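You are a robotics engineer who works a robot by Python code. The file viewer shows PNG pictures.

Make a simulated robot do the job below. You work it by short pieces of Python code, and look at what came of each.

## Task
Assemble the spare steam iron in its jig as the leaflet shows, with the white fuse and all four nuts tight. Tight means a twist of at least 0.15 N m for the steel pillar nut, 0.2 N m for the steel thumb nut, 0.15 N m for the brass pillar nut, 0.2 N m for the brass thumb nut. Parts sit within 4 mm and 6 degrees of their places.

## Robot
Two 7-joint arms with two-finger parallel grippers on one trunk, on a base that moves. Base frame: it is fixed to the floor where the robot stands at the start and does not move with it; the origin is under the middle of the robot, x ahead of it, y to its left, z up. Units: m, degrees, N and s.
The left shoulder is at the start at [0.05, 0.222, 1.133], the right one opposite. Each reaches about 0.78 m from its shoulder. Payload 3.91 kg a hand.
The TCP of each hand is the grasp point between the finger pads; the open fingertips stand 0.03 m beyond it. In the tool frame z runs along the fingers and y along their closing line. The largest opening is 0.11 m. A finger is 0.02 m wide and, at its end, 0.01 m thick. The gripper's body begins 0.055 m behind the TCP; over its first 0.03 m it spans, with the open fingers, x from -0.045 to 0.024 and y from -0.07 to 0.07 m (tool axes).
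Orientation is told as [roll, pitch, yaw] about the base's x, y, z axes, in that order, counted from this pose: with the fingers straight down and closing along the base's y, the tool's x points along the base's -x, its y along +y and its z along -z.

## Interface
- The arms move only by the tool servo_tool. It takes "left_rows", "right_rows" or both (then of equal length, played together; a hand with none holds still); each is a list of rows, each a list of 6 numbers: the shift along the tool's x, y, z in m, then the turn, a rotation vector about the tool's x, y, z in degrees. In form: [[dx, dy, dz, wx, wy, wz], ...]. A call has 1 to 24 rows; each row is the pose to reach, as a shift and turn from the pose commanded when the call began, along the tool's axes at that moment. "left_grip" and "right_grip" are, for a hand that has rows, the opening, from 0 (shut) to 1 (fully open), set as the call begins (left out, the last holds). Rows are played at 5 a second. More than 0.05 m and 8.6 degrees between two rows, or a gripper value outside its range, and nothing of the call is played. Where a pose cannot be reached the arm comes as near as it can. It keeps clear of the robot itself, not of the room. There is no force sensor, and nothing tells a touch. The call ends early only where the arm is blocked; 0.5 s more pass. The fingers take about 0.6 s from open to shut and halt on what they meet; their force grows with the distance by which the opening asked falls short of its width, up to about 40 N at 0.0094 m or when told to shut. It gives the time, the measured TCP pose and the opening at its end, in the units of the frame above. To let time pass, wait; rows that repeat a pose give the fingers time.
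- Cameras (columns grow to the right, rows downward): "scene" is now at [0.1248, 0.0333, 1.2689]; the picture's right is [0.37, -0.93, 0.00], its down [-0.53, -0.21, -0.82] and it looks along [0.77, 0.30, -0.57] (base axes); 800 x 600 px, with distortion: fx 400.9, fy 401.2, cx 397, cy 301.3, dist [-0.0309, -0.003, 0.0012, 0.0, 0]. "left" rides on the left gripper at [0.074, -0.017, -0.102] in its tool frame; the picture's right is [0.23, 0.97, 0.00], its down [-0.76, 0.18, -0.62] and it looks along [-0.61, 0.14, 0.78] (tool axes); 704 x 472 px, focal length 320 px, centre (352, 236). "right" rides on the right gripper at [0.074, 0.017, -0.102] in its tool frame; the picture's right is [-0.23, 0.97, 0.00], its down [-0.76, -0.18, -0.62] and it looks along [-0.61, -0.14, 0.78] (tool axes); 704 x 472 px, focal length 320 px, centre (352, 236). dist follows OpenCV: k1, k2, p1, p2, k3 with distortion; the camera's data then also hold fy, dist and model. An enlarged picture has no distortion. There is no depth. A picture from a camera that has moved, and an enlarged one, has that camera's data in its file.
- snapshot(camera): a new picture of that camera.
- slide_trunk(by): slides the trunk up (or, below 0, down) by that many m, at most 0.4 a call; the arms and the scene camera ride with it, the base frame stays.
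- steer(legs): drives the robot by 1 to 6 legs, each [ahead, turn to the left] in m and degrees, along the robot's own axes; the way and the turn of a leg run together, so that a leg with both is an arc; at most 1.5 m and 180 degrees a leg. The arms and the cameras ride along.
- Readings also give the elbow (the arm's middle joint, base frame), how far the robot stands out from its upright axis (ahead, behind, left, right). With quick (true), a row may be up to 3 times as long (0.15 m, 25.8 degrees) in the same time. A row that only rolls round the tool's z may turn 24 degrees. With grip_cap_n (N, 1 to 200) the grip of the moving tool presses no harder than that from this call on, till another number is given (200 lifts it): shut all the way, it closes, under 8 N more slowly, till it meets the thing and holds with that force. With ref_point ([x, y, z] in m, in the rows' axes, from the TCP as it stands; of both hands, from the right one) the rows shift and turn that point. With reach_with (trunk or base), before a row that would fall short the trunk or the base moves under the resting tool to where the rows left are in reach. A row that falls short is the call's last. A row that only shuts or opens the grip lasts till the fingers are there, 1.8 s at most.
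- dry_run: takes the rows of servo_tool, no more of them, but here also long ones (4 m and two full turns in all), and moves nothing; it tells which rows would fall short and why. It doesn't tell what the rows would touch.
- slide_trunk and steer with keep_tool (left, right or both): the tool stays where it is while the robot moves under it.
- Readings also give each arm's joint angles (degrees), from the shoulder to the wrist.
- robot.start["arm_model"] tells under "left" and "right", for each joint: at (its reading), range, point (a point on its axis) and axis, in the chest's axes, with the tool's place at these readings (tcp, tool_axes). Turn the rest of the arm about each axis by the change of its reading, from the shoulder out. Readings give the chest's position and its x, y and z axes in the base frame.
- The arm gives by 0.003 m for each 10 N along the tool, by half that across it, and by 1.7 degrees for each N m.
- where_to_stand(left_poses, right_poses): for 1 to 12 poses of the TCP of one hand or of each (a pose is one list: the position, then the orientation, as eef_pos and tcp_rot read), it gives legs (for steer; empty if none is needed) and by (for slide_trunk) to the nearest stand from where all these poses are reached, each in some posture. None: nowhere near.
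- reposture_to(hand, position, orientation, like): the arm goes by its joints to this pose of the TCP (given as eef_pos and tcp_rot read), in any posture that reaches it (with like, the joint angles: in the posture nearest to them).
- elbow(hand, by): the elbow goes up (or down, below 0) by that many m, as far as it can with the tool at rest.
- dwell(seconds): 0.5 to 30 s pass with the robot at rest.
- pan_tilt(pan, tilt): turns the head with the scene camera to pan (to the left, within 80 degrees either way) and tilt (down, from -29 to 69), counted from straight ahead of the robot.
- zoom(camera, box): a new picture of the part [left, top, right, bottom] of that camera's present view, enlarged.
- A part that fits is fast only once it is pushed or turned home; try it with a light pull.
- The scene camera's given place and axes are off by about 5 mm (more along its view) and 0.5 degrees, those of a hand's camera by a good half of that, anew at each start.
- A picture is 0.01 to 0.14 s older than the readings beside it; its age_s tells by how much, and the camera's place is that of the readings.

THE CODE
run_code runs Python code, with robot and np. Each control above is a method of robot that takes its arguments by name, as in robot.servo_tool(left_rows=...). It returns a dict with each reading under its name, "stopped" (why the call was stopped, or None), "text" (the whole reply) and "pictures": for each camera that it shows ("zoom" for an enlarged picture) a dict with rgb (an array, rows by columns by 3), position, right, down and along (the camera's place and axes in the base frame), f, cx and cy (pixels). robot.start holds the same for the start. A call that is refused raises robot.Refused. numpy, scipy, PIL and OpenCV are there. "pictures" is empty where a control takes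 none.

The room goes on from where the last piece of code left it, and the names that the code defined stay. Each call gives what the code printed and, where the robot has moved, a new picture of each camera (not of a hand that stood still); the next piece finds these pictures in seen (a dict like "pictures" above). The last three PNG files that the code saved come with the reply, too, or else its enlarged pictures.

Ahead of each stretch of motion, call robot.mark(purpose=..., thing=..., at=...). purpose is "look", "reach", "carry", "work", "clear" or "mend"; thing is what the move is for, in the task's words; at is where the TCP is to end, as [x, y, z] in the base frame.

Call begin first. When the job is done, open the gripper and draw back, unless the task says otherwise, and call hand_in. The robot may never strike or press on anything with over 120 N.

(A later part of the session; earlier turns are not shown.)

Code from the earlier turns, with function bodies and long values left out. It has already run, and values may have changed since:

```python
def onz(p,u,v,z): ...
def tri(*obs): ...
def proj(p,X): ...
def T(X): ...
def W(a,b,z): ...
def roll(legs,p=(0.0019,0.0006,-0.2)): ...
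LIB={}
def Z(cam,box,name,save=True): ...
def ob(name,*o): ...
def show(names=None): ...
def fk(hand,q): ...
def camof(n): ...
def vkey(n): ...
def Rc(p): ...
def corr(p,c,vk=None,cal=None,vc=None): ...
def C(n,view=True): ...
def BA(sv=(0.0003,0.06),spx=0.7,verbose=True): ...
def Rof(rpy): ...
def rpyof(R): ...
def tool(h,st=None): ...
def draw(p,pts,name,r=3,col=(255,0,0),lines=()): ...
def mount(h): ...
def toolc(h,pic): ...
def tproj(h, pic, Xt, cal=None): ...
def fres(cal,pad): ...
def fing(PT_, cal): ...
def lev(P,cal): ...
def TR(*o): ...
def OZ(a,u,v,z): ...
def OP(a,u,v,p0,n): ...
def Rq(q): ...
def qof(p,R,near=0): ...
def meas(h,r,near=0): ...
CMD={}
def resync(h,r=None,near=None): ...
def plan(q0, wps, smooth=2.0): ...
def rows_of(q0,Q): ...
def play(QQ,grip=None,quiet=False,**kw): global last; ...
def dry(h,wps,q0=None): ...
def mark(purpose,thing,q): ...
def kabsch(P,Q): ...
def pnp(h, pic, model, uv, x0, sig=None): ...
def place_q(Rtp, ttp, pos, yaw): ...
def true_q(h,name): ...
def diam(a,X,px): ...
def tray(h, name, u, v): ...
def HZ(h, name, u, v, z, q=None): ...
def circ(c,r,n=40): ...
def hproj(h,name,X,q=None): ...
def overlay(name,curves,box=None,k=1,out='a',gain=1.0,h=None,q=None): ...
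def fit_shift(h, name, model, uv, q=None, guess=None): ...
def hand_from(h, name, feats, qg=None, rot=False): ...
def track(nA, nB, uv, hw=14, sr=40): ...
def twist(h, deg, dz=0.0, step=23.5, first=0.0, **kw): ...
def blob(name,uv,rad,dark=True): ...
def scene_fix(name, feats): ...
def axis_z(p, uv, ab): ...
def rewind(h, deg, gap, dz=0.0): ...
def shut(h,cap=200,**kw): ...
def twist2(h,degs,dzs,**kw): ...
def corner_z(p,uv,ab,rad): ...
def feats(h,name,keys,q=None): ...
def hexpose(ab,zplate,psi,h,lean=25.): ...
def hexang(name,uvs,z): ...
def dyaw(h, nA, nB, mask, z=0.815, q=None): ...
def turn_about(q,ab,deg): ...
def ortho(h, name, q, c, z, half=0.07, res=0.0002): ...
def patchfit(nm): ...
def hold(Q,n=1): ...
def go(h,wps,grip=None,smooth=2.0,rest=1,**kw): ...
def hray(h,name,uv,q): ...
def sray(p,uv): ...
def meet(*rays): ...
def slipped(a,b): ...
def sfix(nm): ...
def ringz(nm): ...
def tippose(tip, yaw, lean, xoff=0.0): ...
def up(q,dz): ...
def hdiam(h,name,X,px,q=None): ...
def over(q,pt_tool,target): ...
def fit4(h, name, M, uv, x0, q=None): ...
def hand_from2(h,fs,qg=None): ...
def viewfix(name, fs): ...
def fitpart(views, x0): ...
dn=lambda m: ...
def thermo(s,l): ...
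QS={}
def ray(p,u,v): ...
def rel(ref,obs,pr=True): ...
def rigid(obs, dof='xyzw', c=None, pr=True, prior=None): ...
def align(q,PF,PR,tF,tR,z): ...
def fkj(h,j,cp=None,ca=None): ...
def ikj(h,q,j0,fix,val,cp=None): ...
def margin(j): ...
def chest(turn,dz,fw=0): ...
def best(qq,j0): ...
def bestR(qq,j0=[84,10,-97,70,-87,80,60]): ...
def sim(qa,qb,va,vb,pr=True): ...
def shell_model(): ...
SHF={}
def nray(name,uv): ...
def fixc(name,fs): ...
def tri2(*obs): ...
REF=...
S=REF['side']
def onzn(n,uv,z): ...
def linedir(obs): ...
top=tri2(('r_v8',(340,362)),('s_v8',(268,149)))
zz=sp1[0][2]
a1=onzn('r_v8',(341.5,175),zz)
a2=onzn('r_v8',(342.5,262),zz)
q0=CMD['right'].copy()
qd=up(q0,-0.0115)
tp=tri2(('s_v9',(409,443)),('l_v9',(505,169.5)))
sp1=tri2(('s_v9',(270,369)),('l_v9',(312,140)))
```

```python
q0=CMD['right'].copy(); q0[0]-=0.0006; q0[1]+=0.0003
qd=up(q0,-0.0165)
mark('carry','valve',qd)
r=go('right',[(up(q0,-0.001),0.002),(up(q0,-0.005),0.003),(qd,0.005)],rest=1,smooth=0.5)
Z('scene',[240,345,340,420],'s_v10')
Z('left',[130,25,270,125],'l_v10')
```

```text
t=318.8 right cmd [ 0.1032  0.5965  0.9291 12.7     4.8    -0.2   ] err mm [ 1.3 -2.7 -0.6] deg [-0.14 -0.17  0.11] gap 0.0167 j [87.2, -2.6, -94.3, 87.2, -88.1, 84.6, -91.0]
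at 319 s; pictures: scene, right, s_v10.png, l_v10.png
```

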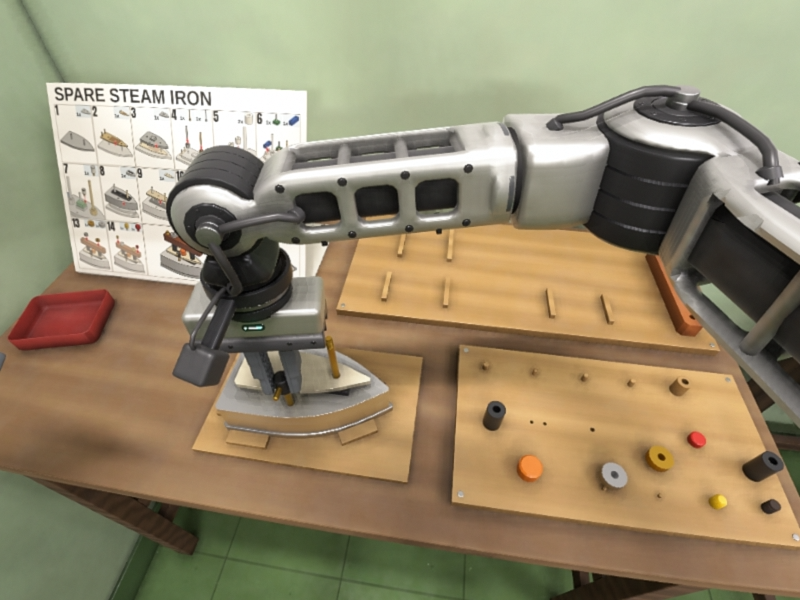

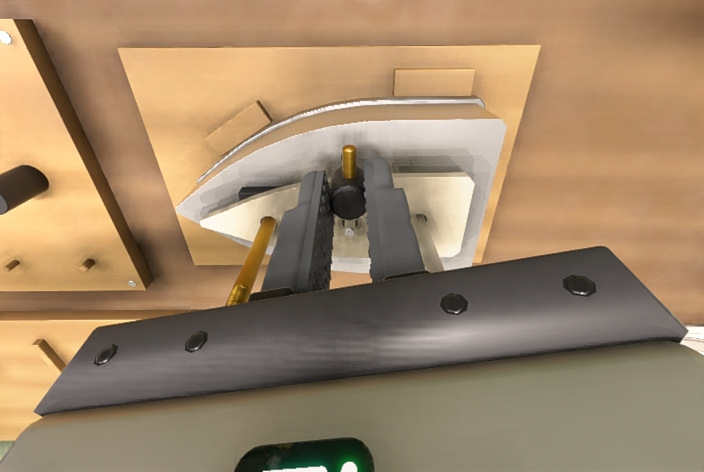

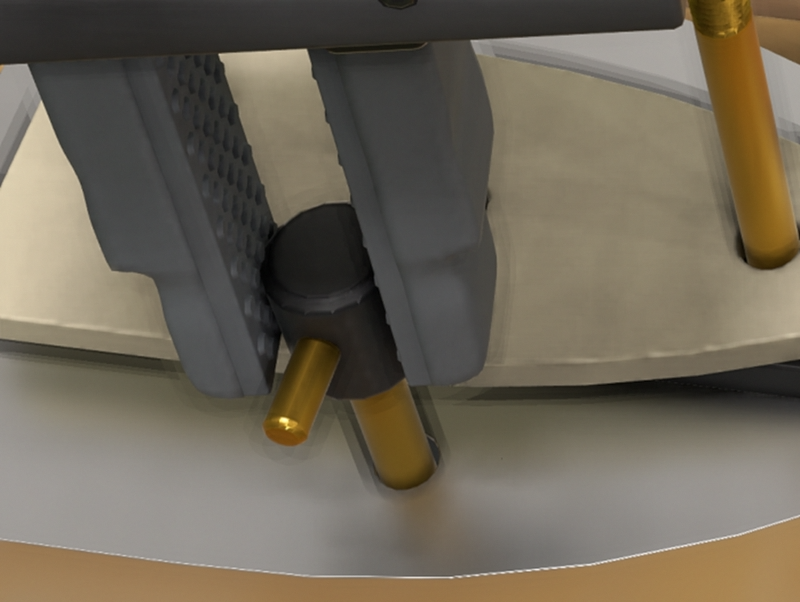

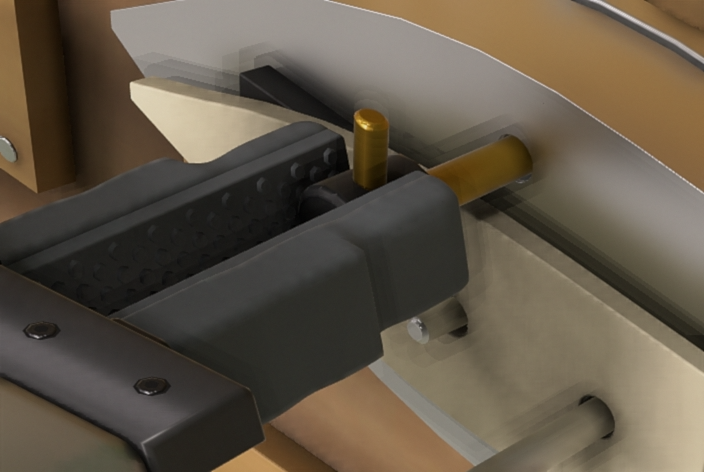

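```python
Z('right',[302,100,402,230],'r_v10'); QS['r_v10']=CMD['right'].copy()
for uv in [(700,350),(330,565),(765,255)]: print(track('s_v9','s_v10',uv,hw=25,sr=20))
for uv in [(135,90),(590,420),(250,80)]: print(track('l_v9','l_v10',uv,hw=20,sr=20))
fixc('s_v10',[('side',(408,459))]); fixc('l_v10',[('side',(514,161)),('sp',(417,328))])
sp1=tri2(('s_v10',(285,431)),('l_v10',(370,118))); print('spout tip rel',np.round((sp1[0]-S)*1e3,1),sp1[1])
print(linedir([('l_v10',(445,188),(520,157)),('s_v10',(379,390),(405,465))]))
for uv in [(341,170),(340,362)]: print(track('r_v8','r_v10',uv,hw=25,sr=30))
```

```text
(array([708.6223, 353.9875]), 0.9698653221130371)
(array([318.5659, 571.1383]), 0.8534035682678223)
(array([765.7811, 258.7634]), 0.9768193960189819)
(array([133.7331,  84.8926]), 0.9954115748405457)
(array([591.266, 417.603]), 0.9352291226387024)
(array([248.799 ,  74.4071]), 0.9927030801773071)
s_v10 shift [1.1 0.3 0.6] res [0.03]
l_v10 shift [0.6 1.2 1.4] res [0.21, 0.24]
spout tip rel [-20.7   0.2  45.6] 0.0003
[ 1.7865 -0.9041]
(array([342.8167, 180.6498]), 0.612405002117157)
(array([329.208 , 370.1776]), 0.7393162250518799)
at 319 s; pictures: r_v10.png
```

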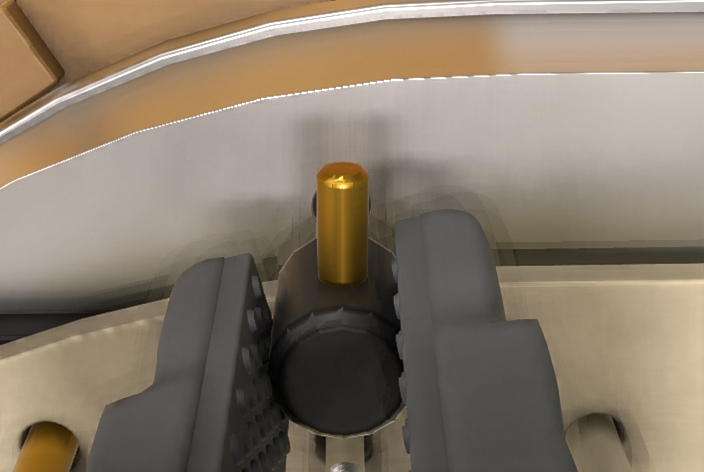

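```python
q0=CMD['right'].copy()
qd=up(q0,-0.009)
mark('carry','valve',qd)
r=go('right',[(qd,0.003)],rest=1,smooth=0.5)
Z('scene',[240,345,340,420],'s_v11')
Z('left',[130,25,270,125],'l_v11')
def vmeas(sa,la,sb,lb,us,ul,stat_s=(765,255),stat_l=(135,88)):
    ds=track(sa,sb,stat_s,hw=25,sr=20)[0]-stat_s; dl=track(la,lb,stat_l,hw=20,sr=20)[0]-stat_l
    ns,cs=track(sa,sb,us,hw=22,sr=70); nl,cl=track(la,lb,ul,hw=18,sr=70)
    X=tri2((sa,ns-ds),(la,nl-dl)); print('corr',round(cs,2),round(cl,2),np.round(ns),np.round(nl),'rel',np.round((X[0]-S)*1e3,1),X[1]); return X[0]
vmeas('s_v10','l_v10','s_v11','l_v11',(285,431),(370,118))
```

```text
t=319.8 right cmd [ 0.1032  0.5965  0.9201 12.7     4.8    -0.2   ] err mm [ 2.1 -1.   2.9] deg [-0.14 -0.19  0.2 ] gap 0.0167 j [86.6, -2.7, -94.9, 86.9, -88.6, 84.1, -91.2]
corr 0.97 0.85 [298. 453.] [395. 114.] rel [-20.2   0.1  39.1] 0.0003
at 320 s; pictures: scene, right, s_v11.png, l_v11.png
```

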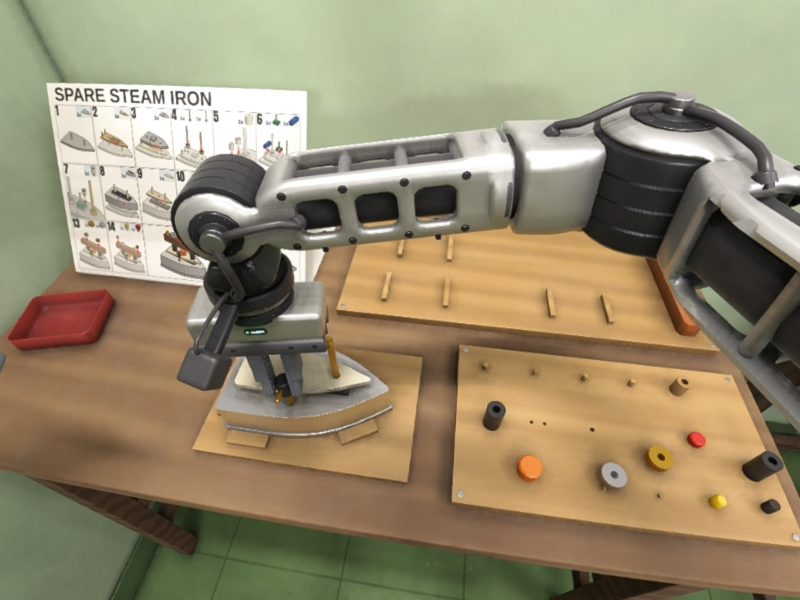

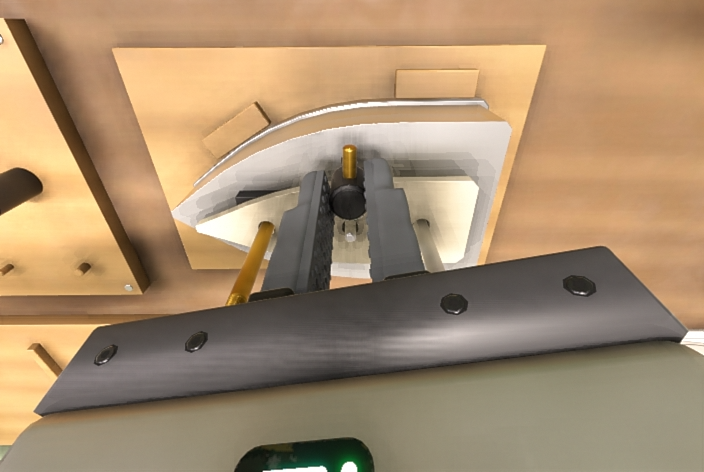

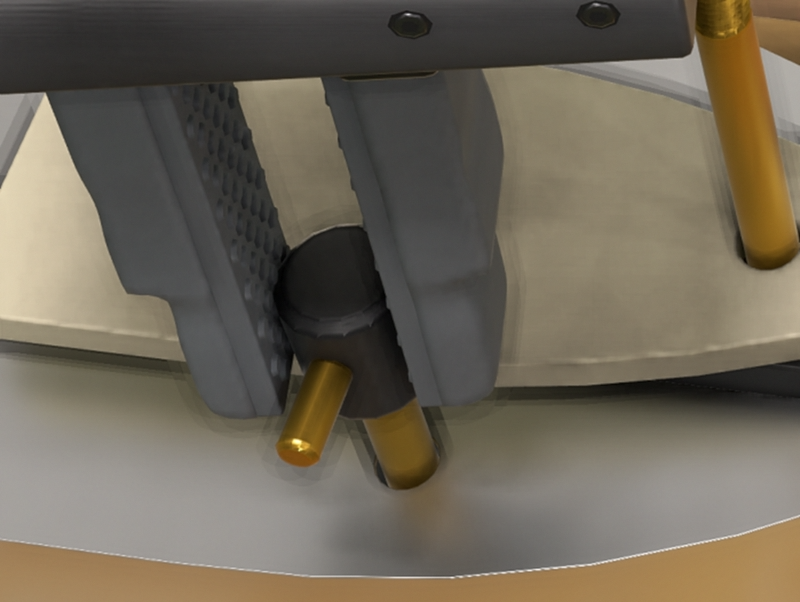

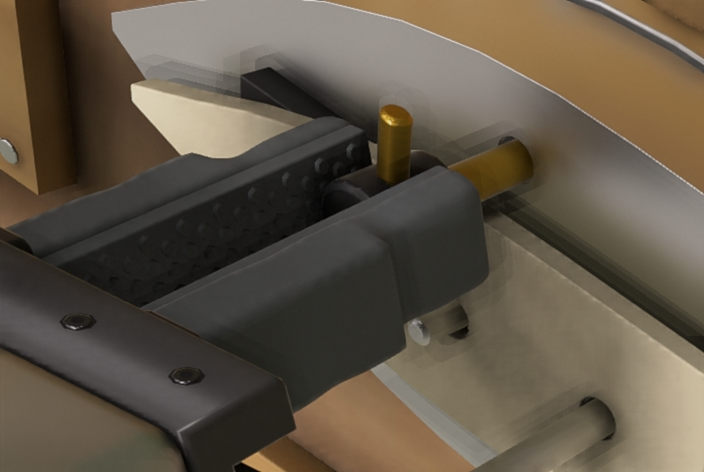

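```python
qd=up(CMD['right'],-0.003)
mark('work','valve',qd)
r=go('right',[(qd,0.0015)],rest=1,smooth=0.5,grip_cap_n=35)
Z('scene',[240,345,340,420],'s_v12')
Z('left',[130,25,270,125],'l_v12')
vmeas('s_v10','l_v10','s_v12','l_v12',(285,431),(370,118))
```

```text
t=320.7 right cmd [ 0.1032  0.5965  0.9171 12.7     4.8    -0.2   ] err mm [ 1.7 -0.7  3.2] deg [-0.23 -0.33  0.37] gap 0.0161 j [86.5, -3.0, -95.0, 86.4, -88.6, 84.2, -91.3]
corr 0.97 0.81 [299. 457.] [401. 113.] rel [-20.2   0.1  37.6] 0.0003
at 321 s; pictures: scene, s_v12.png, l_v12.png
```

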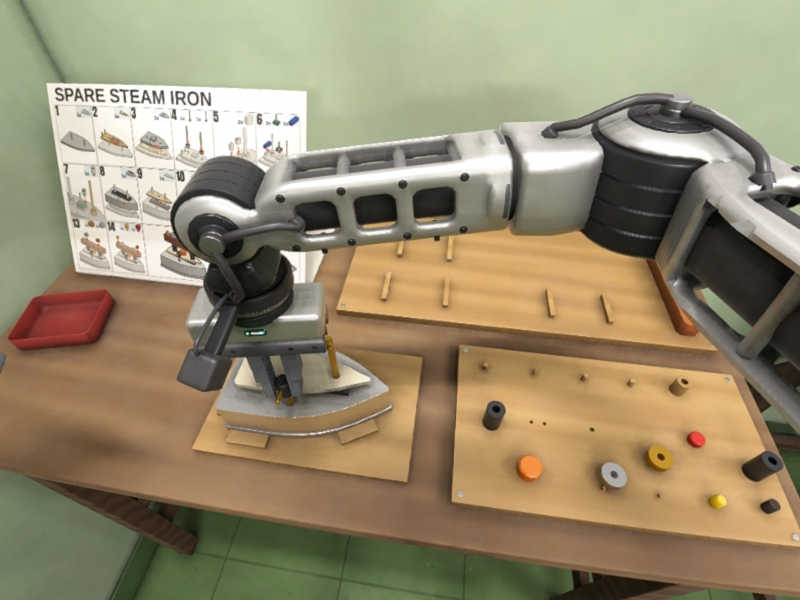

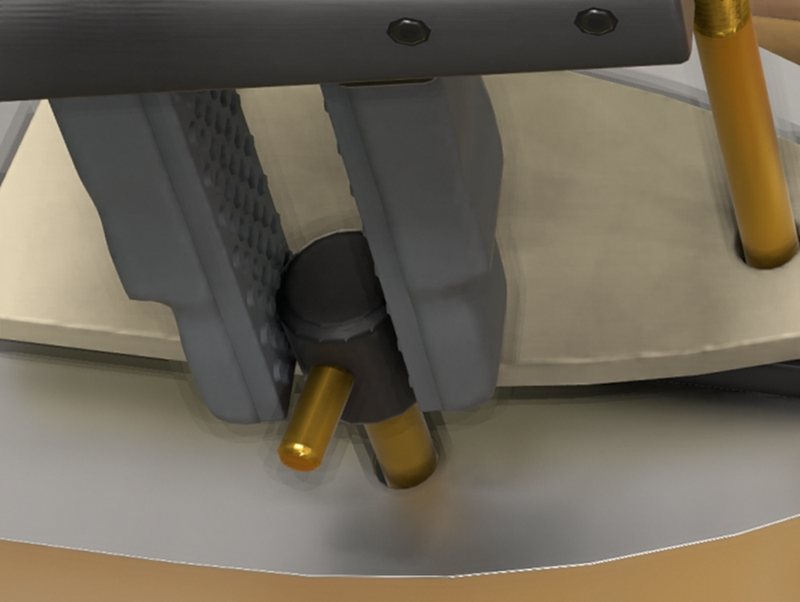

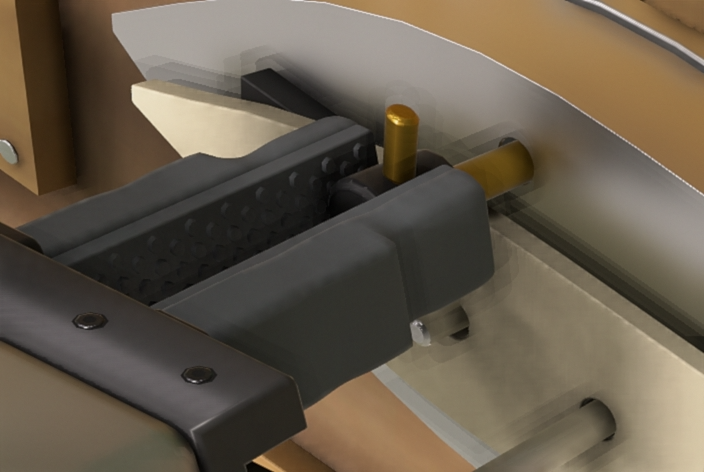

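```python
qd=up(CMD['right'],-0.005)
mark('work','valve',qd)
r=go('right',[(qd,0.0017)],rest=2,smooth=0.5)
Z('scene',[240,345,340,420],'s_v13')
Z('left',[130,25,270,125],'l_v13')
vmeas('s_v10','l_v10','s_v13','l_v13',(285,431),(370,118))
```

```text
t=322.0 right cmd [ 0.1032  0.5965  0.9121 12.7     4.8    -0.2   ] err mm [-0.3 -2.3  4.1] deg [-0.23 -0.33  0.37] gap 0.0161 j [86.1, -3.1, -95.4, 86.2, -88.9, 83.9, -91.3]
corr 0.96 0.72 [304. 472.] [417. 109.] rel [-20.2   0.4  33.7] 0.0003
at 322 s; pictures: scene, right, s_v13.png, l_v13.png
```

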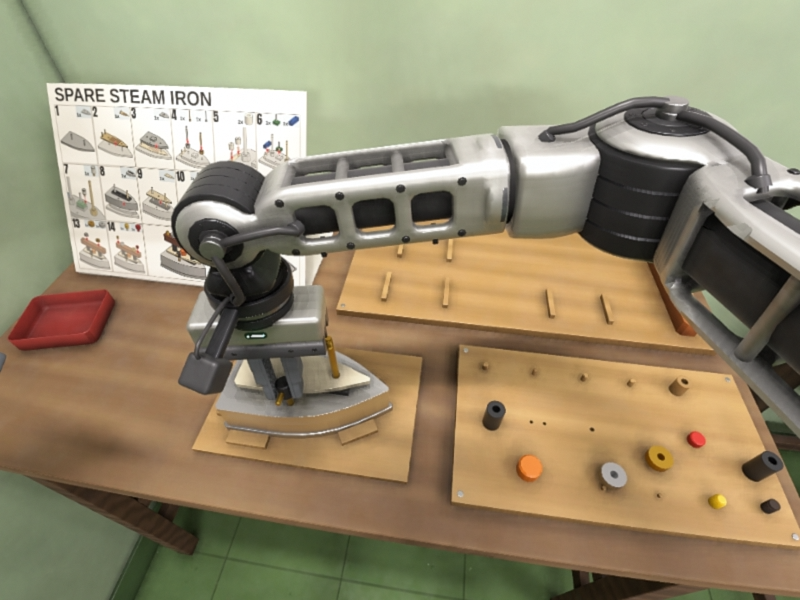

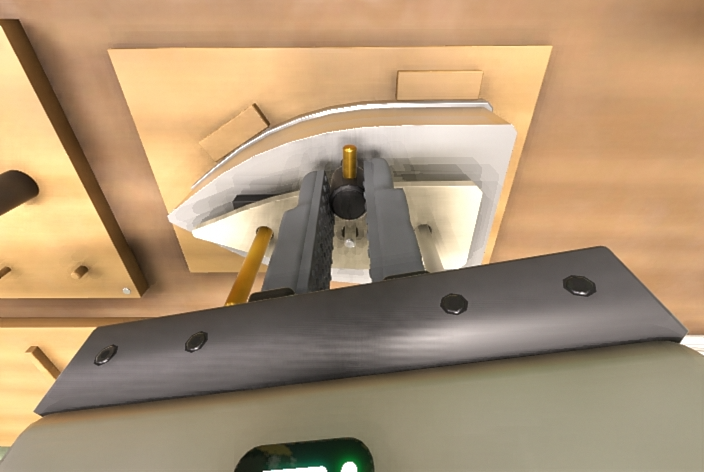

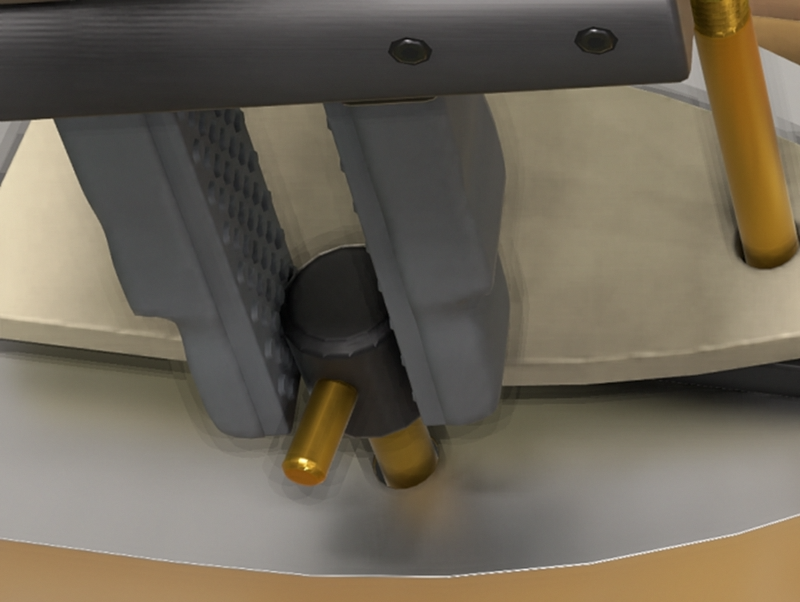

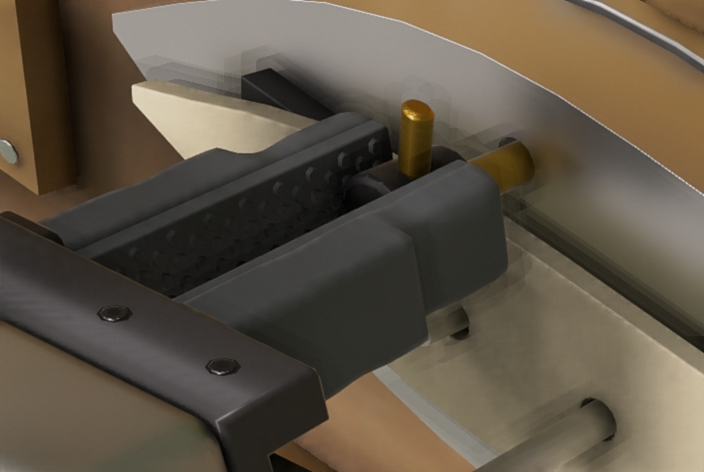

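```python
qd=up(CMD['right'],-0.0017)
mark('work','valve',qd)
r=go('right',[(qd,0.0017)],rest=1,smooth=0.5)
Z('scene',[240,345,340,420],'s_v14',save=False)
Z('left',[130,25,270,125],'l_v14',save=False)
vmeas('s_v10','l_v10','s_v14','l_v14',(285,431),(370,118))
print(track('s_v13','s_v14',(304,472),hw=22,sr=20),track('s_v13','s_v14',(765,255),hw=22,sr=20),track('l_v13','l_v14',(417,109),hw=18,sr=20),track('l_v13','l_v14',(135,88),hw=18,sr=20))
Z('scene',[495,440,565,492],'s_k0')
```

```text
t=322.7 right cmd [ 0.1032  0.5965  0.9104 12.7     4.8    -0.2   ] err mm [-0.3 -1.3  5.5] deg [-0.23 -0.33  0.37] gap 0.0161 j [86.0, -3.1, -95.5, 86.2, -89.0, 83.8, -91.3]
corr 0.96 0.72 [305. 475.] [421. 108.] rel [-20.3   0.4  32.9] 0.0003
(array([305.0533, 475.1715]), 0.9892220497131348) (array([764.6826, 254.988 ]), 0.9981227517127991) (array([420.8514, 108.2148]), 0.9912632703781128) (array([135.9826,  88.4134]), 0.9967554211616516)
at 323 s; pictures: scene, s_k0.png
```

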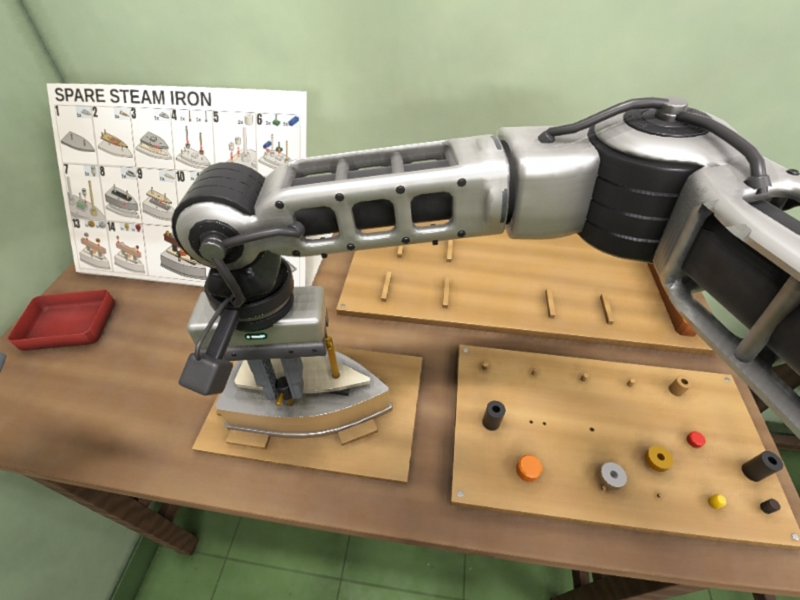

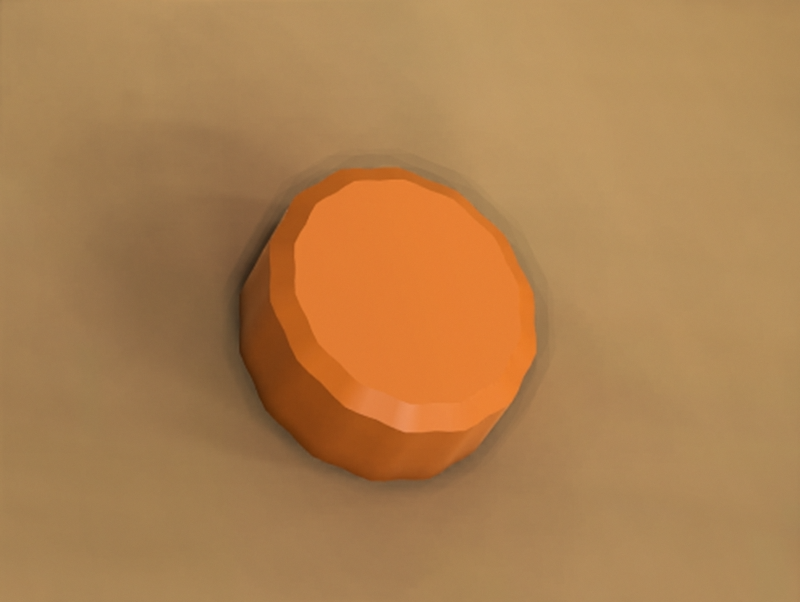

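```python
qd=up(CMD['right'],-0.0013)
r=go('right',[(qd,0.0017)],rest=1,smooth=0.5)
Z('scene',[240,345,340,420],'s_v15',save=False)
Z('left',[130,25,270,125],'l_v15',save=False)
vmeas('s_v10','l_v10','s_v15','l_v15',(285,431),(370,118))
print('knob',[np.round(OZ('s_k0',408,292,z),4) for z in (0.826,0.828,0.830)], np.round(OZ('s_k0',372,350,0.8138),4))
```

```text
t=323.4 right cmd [ 0.1032  0.5965  0.9091 12.7     4.8    -0.2   ] err mm [-0.4 -1.6  6.8] deg [-0.14 -0.39  0.16] gap 0.0161 j [86.0, -2.9, -95.5, 86.5, -89.2, 83.6, -91.3]
corr 0.96 0.73 [307. 475.] [419. 107.] rel [-20.3   0.1  32.9] 0.0003
knob [array([0.0816, 0.3197, 0.826 ]), array([0.0808, 0.3203, 0.828 ]), array([0.08  , 0.3208, 0.83  ])] [0.0801 0.3204 0.8138]
at 323 s; pictures: scene, 657_zoom.png, 658_zoom.png
```

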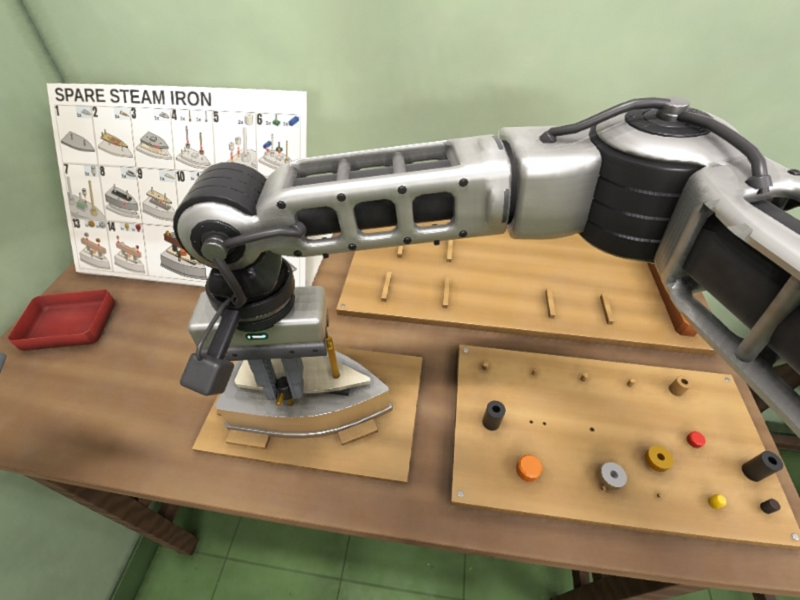

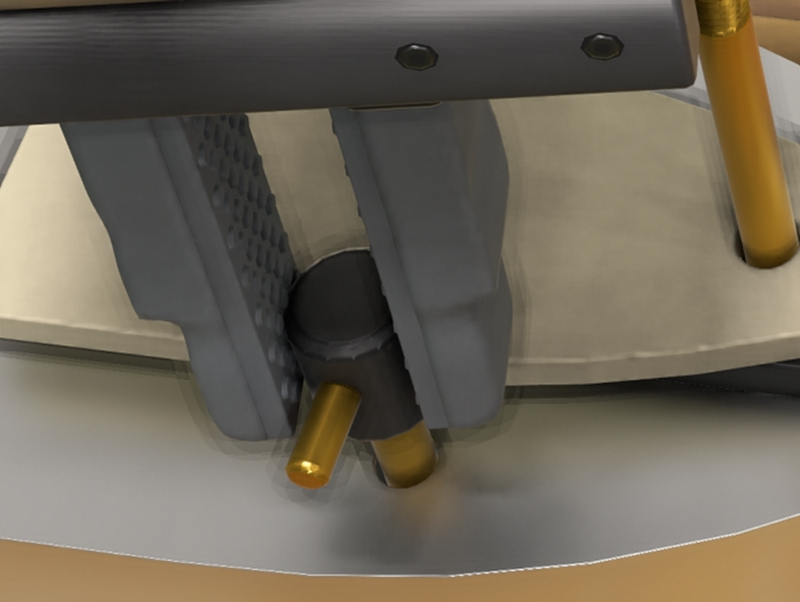

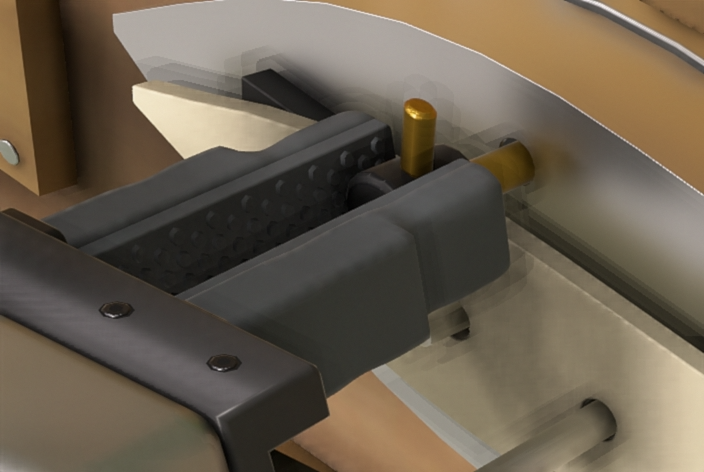

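```python
q0=CMD['right'].copy()
qk=np.array([0.0802,0.3207,0.830+0.03+0.008,-35,0,0])
mark('clear','valve',up(q0,0.06))
go('right',[(up(q0,0.007),0.007)],rest=0,smooth=0.5)
q1=up(q0,0.009); q2=up(q0,0.03); q2[0]+=0.001; q3=np.array([0.10,0.585,0.975,10,3,0]); q4=np.array([0.09,0.50,0.975,-2,1,0])
w=[(q1,0.002),(q2,0.015),(q3,0.035),(q4,0.045),(up(qk,0.05)+np.array([0,0.015,0,3,0,0]),0.045),(qk,0.02)]
dry('right',w)
Q=plan(CMD['right'],w); k=int(np.argmax(Q[:,1]<0.53))+1; print(len(Q),k)
r=play({'right':Q[:k]},grip={'right':0.028},grip_cap_n=200)
mark('reach','orange knob',qk)
r=play({'right':hold(Q[k:])},grip={'right':0.04})
Z('right',[252,100,452,270],'r_k1'); QS['r_k1']=CMD['right'].copy()
Z('scene',[240,345,340,420],'s_v16')
Z('left',[130,25,270,125],'l_v16')
```

```text
t=324.1 right cmd [ 0.1032  0.5965  0.9161 12.7     4.8    -0.2   ] err mm [ 0.4 -1.8  0.6] deg [-0.13 -0.6   0.22] gap 0.0161 j [86.1, -2.7, -95.5, 87.0, -89.3, 83.6, -90.9]
14 rows; every row is in reach
14 6
t=326.0 right cmd [0.0926 0.52   0.9737 0.6728 1.5359 0.    ] err mm [-0.1 -1.6  1.4] deg [-0.18 -0.23 -0.19] gap 0.0284 j [93.0, 11.3, -91.2, 108.7, -86.2, 87.7, -71.2]
t=328.6 right cmd [  0.0802   0.3207   0.868  -35.       0.       0.    ] err mm [-0.5 -3.1  2. ] deg [-0.2   0.16 -0.12] gap 0.0402 j [82.0, 51.6, -107.6, 137.6, -111.3, 77.9, -43.8]
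at 329 s; pictures: scene, right, r_k1.png, s_v16.png, l_v16.png
```

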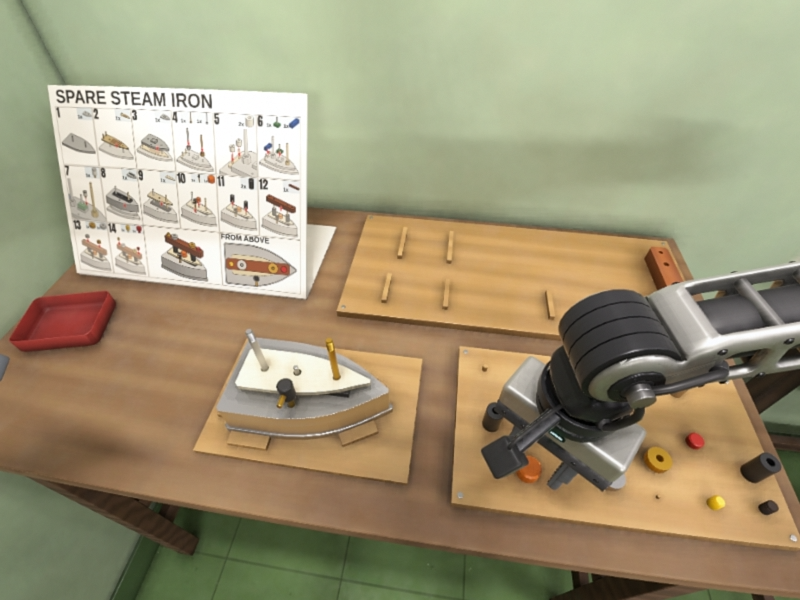

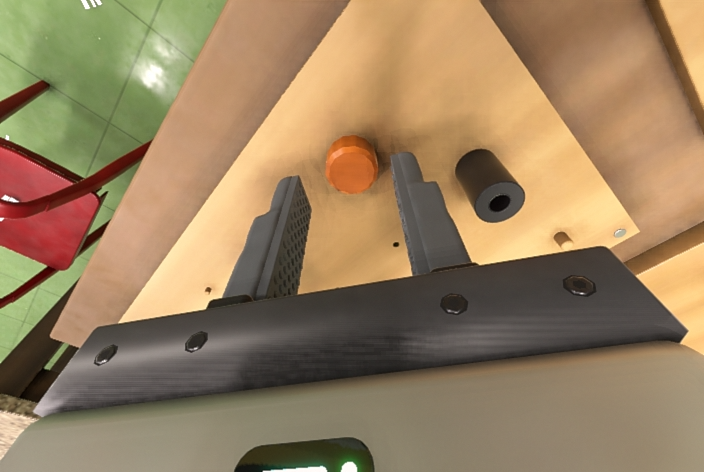

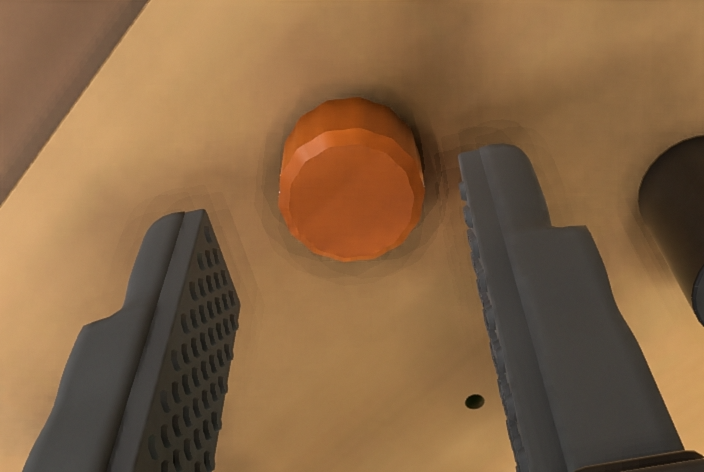

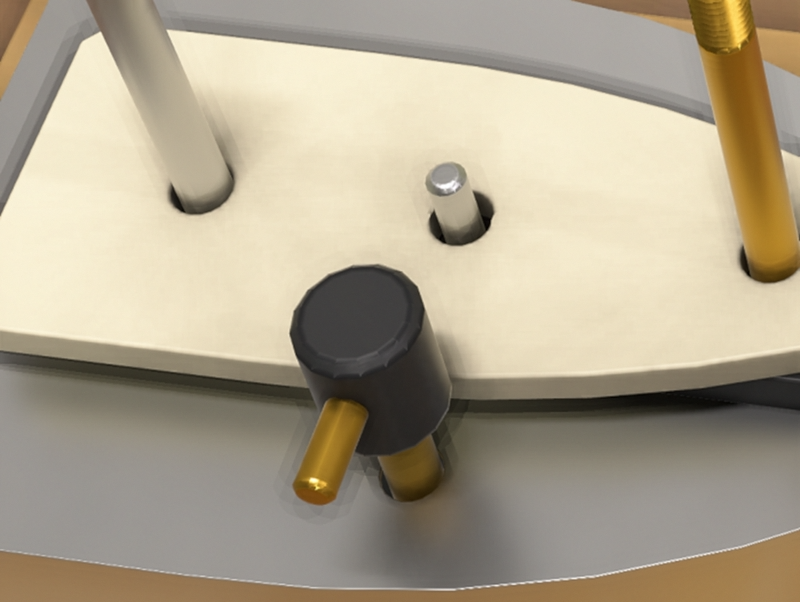

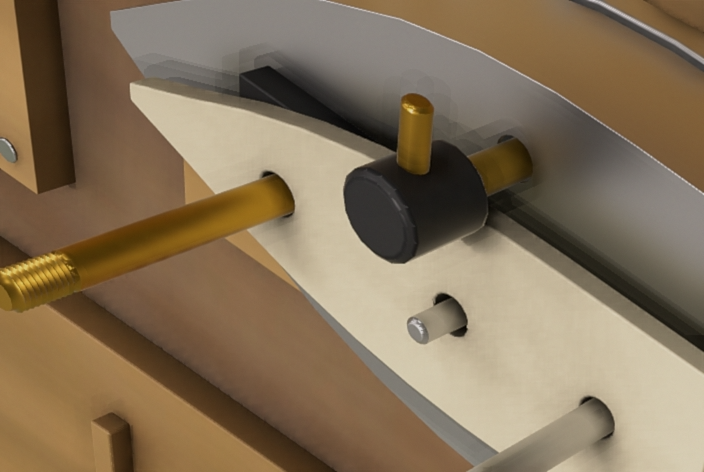

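```python
fixc('s_v16',[('sp',(446,176))]); fixc('l_v16',[('sp',(417,328))])
vt=tri2(('s_v16',(358,314)),('l_v16',(374,215))); vs=tri2(('s_v16',(314,488)),('l_v16',(416,104)))
print(np.round((vt[0]-S)*1e3,1),vt[1],np.round((vs[0]-S)*1e3,1),vs[1],'yaw',np.degrees(np.arctan2(*(vt[0]-vs[0])[1::-1])))
REF['vt']=vt[0]; REF['vs']=vs[0]
print('knob',tri2(('r_k1',(351,199)),('s_k0',(408,292))),np.round(HZ('right','r_k1',351,199,0.830),4), hdiam('right','r_k1',np.array([0.08,0.32,0.829]),146))
print('fuse hole',np.round(HZ('right','r_k1',474,402,0.8138),4))
```

```text
s_v16 shift [0.7 0.1 0.4] res [0.02]
l_v16 shift [1.8 1.1 0.8] res [0.05]
[ 0.9 -0.7 41.9] 0.0001 [-20.3   0.1  33. ] 0.0002 yaw -2.14333626124586
knob (array([0.0863, 0.3164, 0.8125]), 0.0007) [0.0797 0.3235 0.83  ] 0.025600813472464536
fuse hole [0.1402 0.2983 0.8138]
at 329 s; pictures: none, as the robot has not moved
```

```python
qg=np.array([0.0798,0.3230,0.8472,-35,0,0])
mark('reach','orange knob',qg)
r=go('right',[(qg,0.009)],grip=0.036,rest=1)
r=shut('right',25)
Z('right',[252,100,452,270],'r_k2'); QS['r_k2']=CMD['right'].copy()
Z('scene',[485,430,585,505],'s_k2')
```

```text
t=329.9 right cmd [  0.0798   0.323    0.8472 -35.       0.       0.    ] err mm [-0.8 -1.4 -0.3] deg [-0.2   0.08 -0.06] gap 0.0363 j [79.0, 50.0, -109.2, 135.2, -115.2, 76.3, -43.3]
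t=330.9 right cmd [  0.0798   0.323    0.8472 -35.       0.       0.    ] err mm [-0.8 -1.4 -0.3] deg [-0.2   0.08 -0.06] gap 0.0247 j [79.0, 50.0, -109.2, 135.2, -115.2, 76.3, -43.3]
at 331 s; pictures: scene, right, r_k2.png, s_k2.png
```

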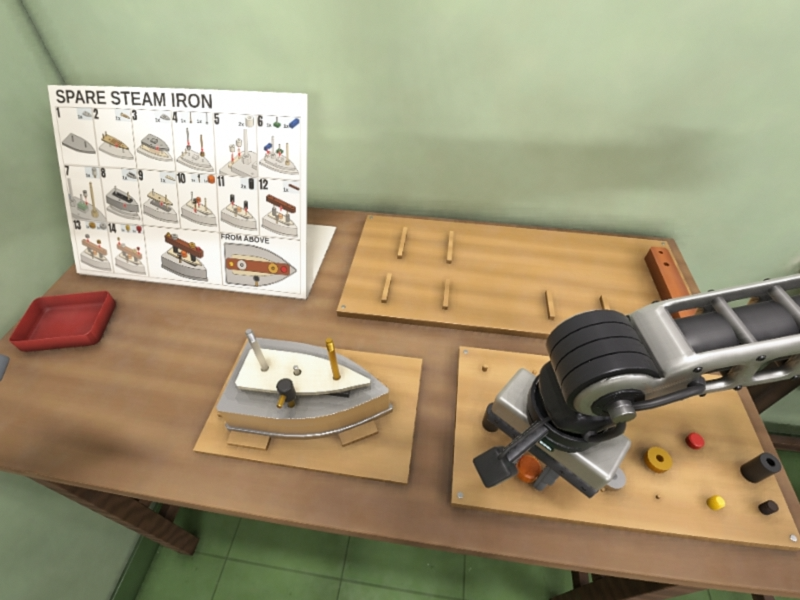

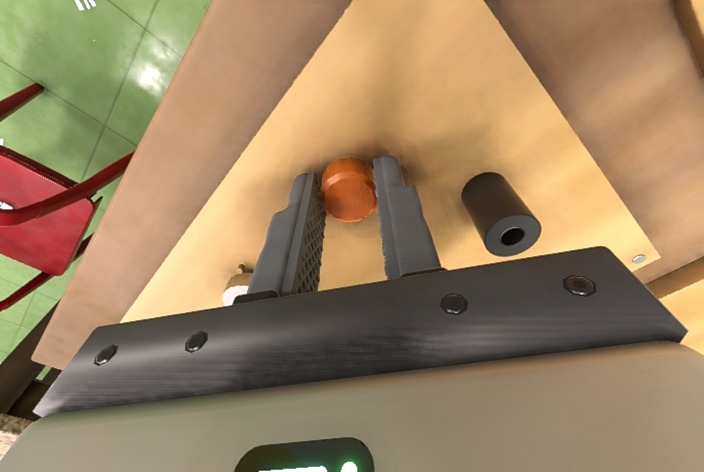

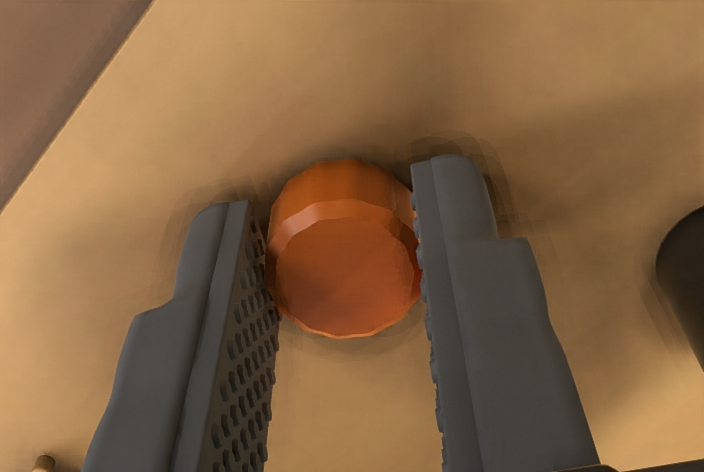

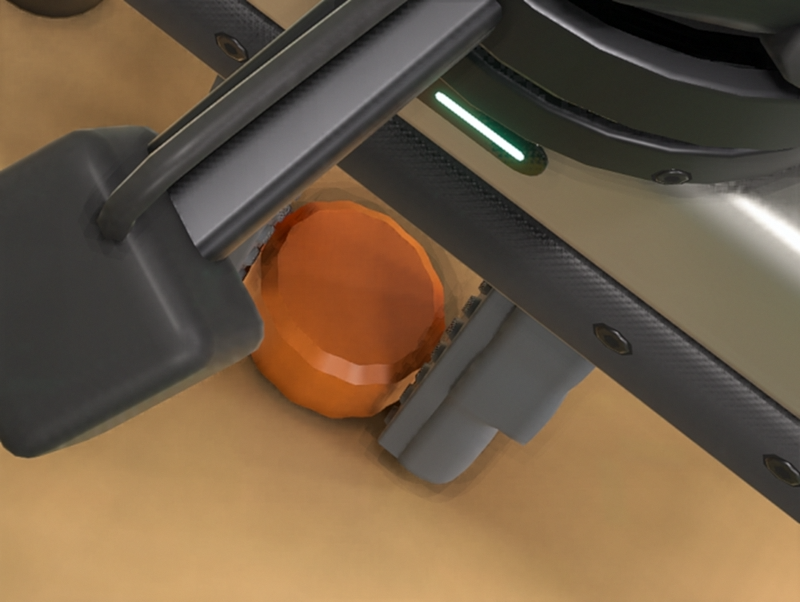

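```python
qg=CMD['right'].copy()
kt=HZ('right','r_k2',344,275,0.830); print(np.round(kt-qg[:3],4))
off=kt-qg[:3]
qh=np.array([0.1352-off[0],0.5966-off[1],0.8876+0.010+0.0334,-35,0,0]); print(qh)
wps=[(up(qg,0.018),0.009),(up(qg,0.07)+np.array([0,0.01,0,0,0,0]),0.03),(np.array([0.12,0.48,0.998,-35,0,0]),0.045),(np.array([qh[0],qh[1]-0.012,1.0,-35,0,0]),0.04),(up(qh,0.04),0.02),(qh,0.012)]
Q=plan(qg,wps); print(np.round(Q[-11:,:3],3))
dry('right',wps)
mark('carry','orange knob',qh)
r=go('right',wps,rest=1)
Z('right',[272,110,432,240],'r_k3'); QS['r_k3']=CMD['right'].copy()
Z('scene',[240,335,340,410],'s_k3')
Z('left',[130,25,270,125],'l_k3')
```

```text
[ 0.0003  0.0002 -0.0172]
[  0.1349   0.5964   0.931  -35.       0.       0.    ]
[[0.11  0.442 0.977]
 [0.118 0.479 0.992]
 [0.125 0.517 0.999]
 [0.13  0.554 0.999]
 [0.134 0.58  0.993]
 [0.135 0.592 0.979]
 [0.135 0.596 0.965]
 [0.135 0.596 0.953]
 [0.135 0.596 0.942]
 [0.135 0.596 0.934]
 [0.135 0.596 0.931]]
18 rows; every row is in reach
t=334.8 right cmd [  0.1349   0.5964   0.931  -35.       0.       0.    ] err mm [ 0.2 -0.2 -0.8] deg [-0.2   0.08 -0.06] gap 0.0247 j [88.3, -2.6, -96.2, 84.2, -91.1, 83.8, -46.0]
at 335 s; pictures: scene, right, r_k3.png, s_k3.png, l_k3.png
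```

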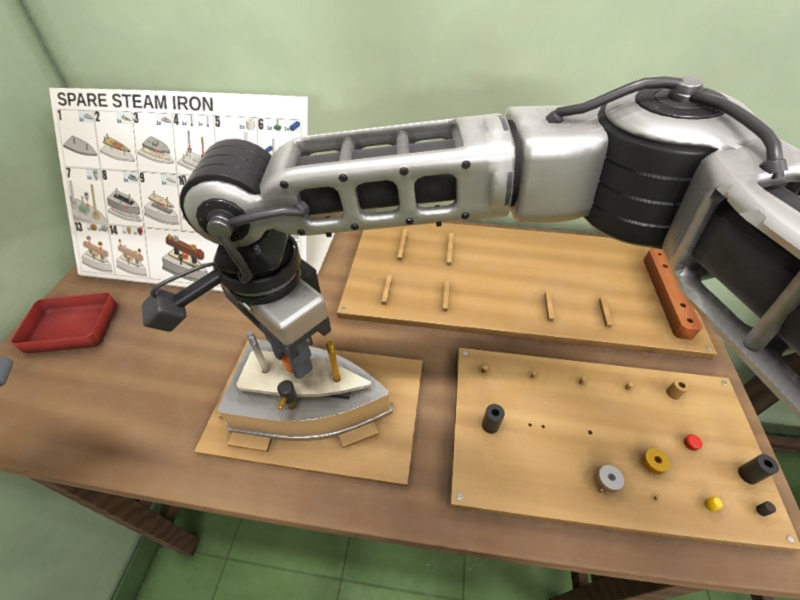

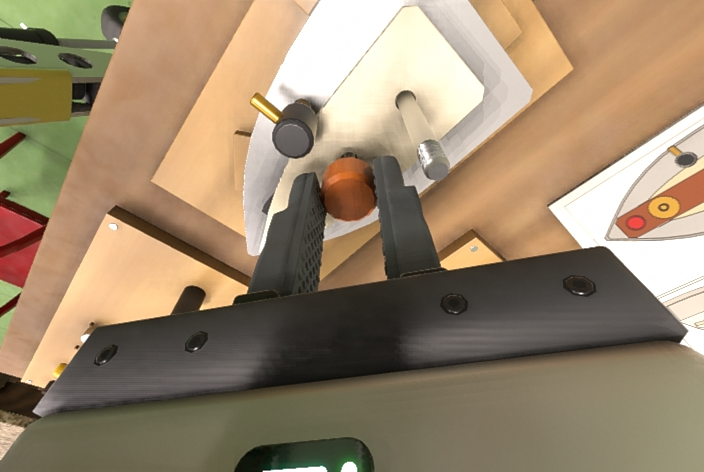

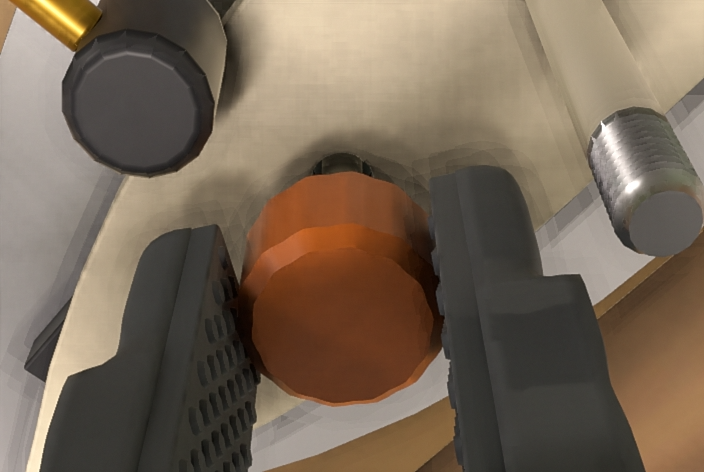

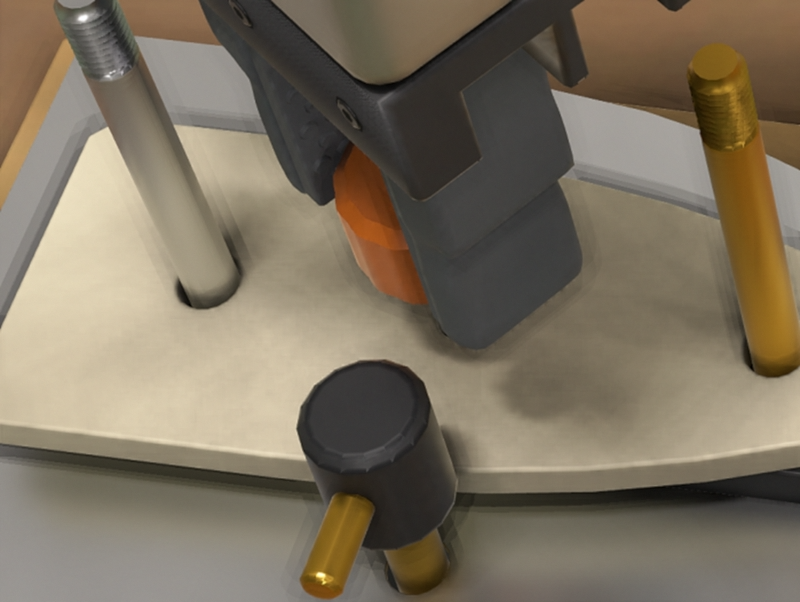

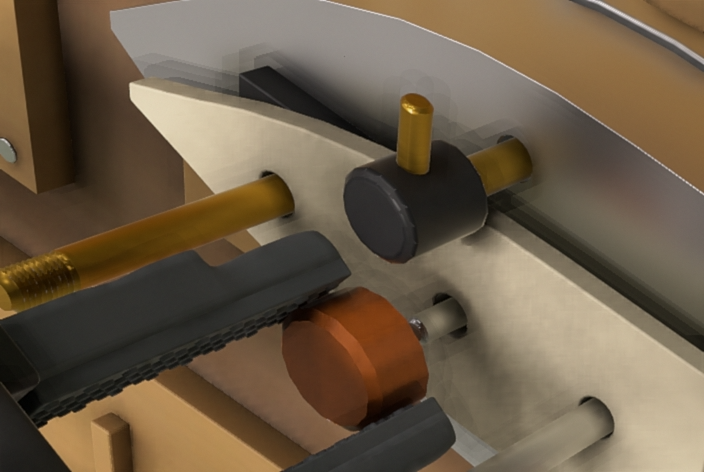

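```python
fixc('r_k3',[('vt',(133,111)),('R',(665,222))])
fixc('l_k3',[('vt',(374,215)),('vs',(416,104))])
X=tri2(('r_k3',(342,325)),('l_k3',(321,366))); print('knob top',np.round((X[0]-REF['sp'])*1e3,1),X[1])
q=CMD['right']; print('by hand',np.round((q[:3]+SHF['r_k3']+off-REF['sp'])*1e3,1))
def ov(name,curves,out='a.png',k=1):
    from PIL import Image,ImageDraw
    im=Image.fromarray(np.array(LIB[name]['rgb'])).convert('RGB'); im=im.resize((im.width*k,im.height*k)); d=ImageDraw.Draw(im)
    for c_ in curves:
        for P in np.atleast_2d(c_):
            u,v=nproj(name,P)*k; d.ellipse([u-1,v-1,u+1,v+1],fill=(0,255,0))
    im.save(out)
def nproj(name,P):
    P=np.array(P)-SHF.get(name,0)
    if name[0]=='r': return np.ravel(hproj('right',name,P,QS[name]))
    return np.ravel(proj(C(name),W(*P)))
def ring(c,rad,n=40): return np.array([[c[0]+rad*np.cos(t_),c[1]+rad*np.sin(t_),c[2]] for t_ in np.linspace(0,2*np.pi,n,endpoint=False)])
c=X[0]
ov('l_k3',[ring(c,0.0108),ring(c-[0,0,0.016],0.0128),ring(REF['sp'],0.002)],'a.png',2)
```

```text
r_k3 shift [ 1.3 -0.5  0.8] res [0.15, 0.12]
l_k3 shift [1.7 1.1 0.7] res [0.08, 0.04]
knob top [ 0.7 -1.3 26.2] 0.0008
by hand [ 0.6 -0.1 27. ]
at 335 s; pictures: a.png
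```

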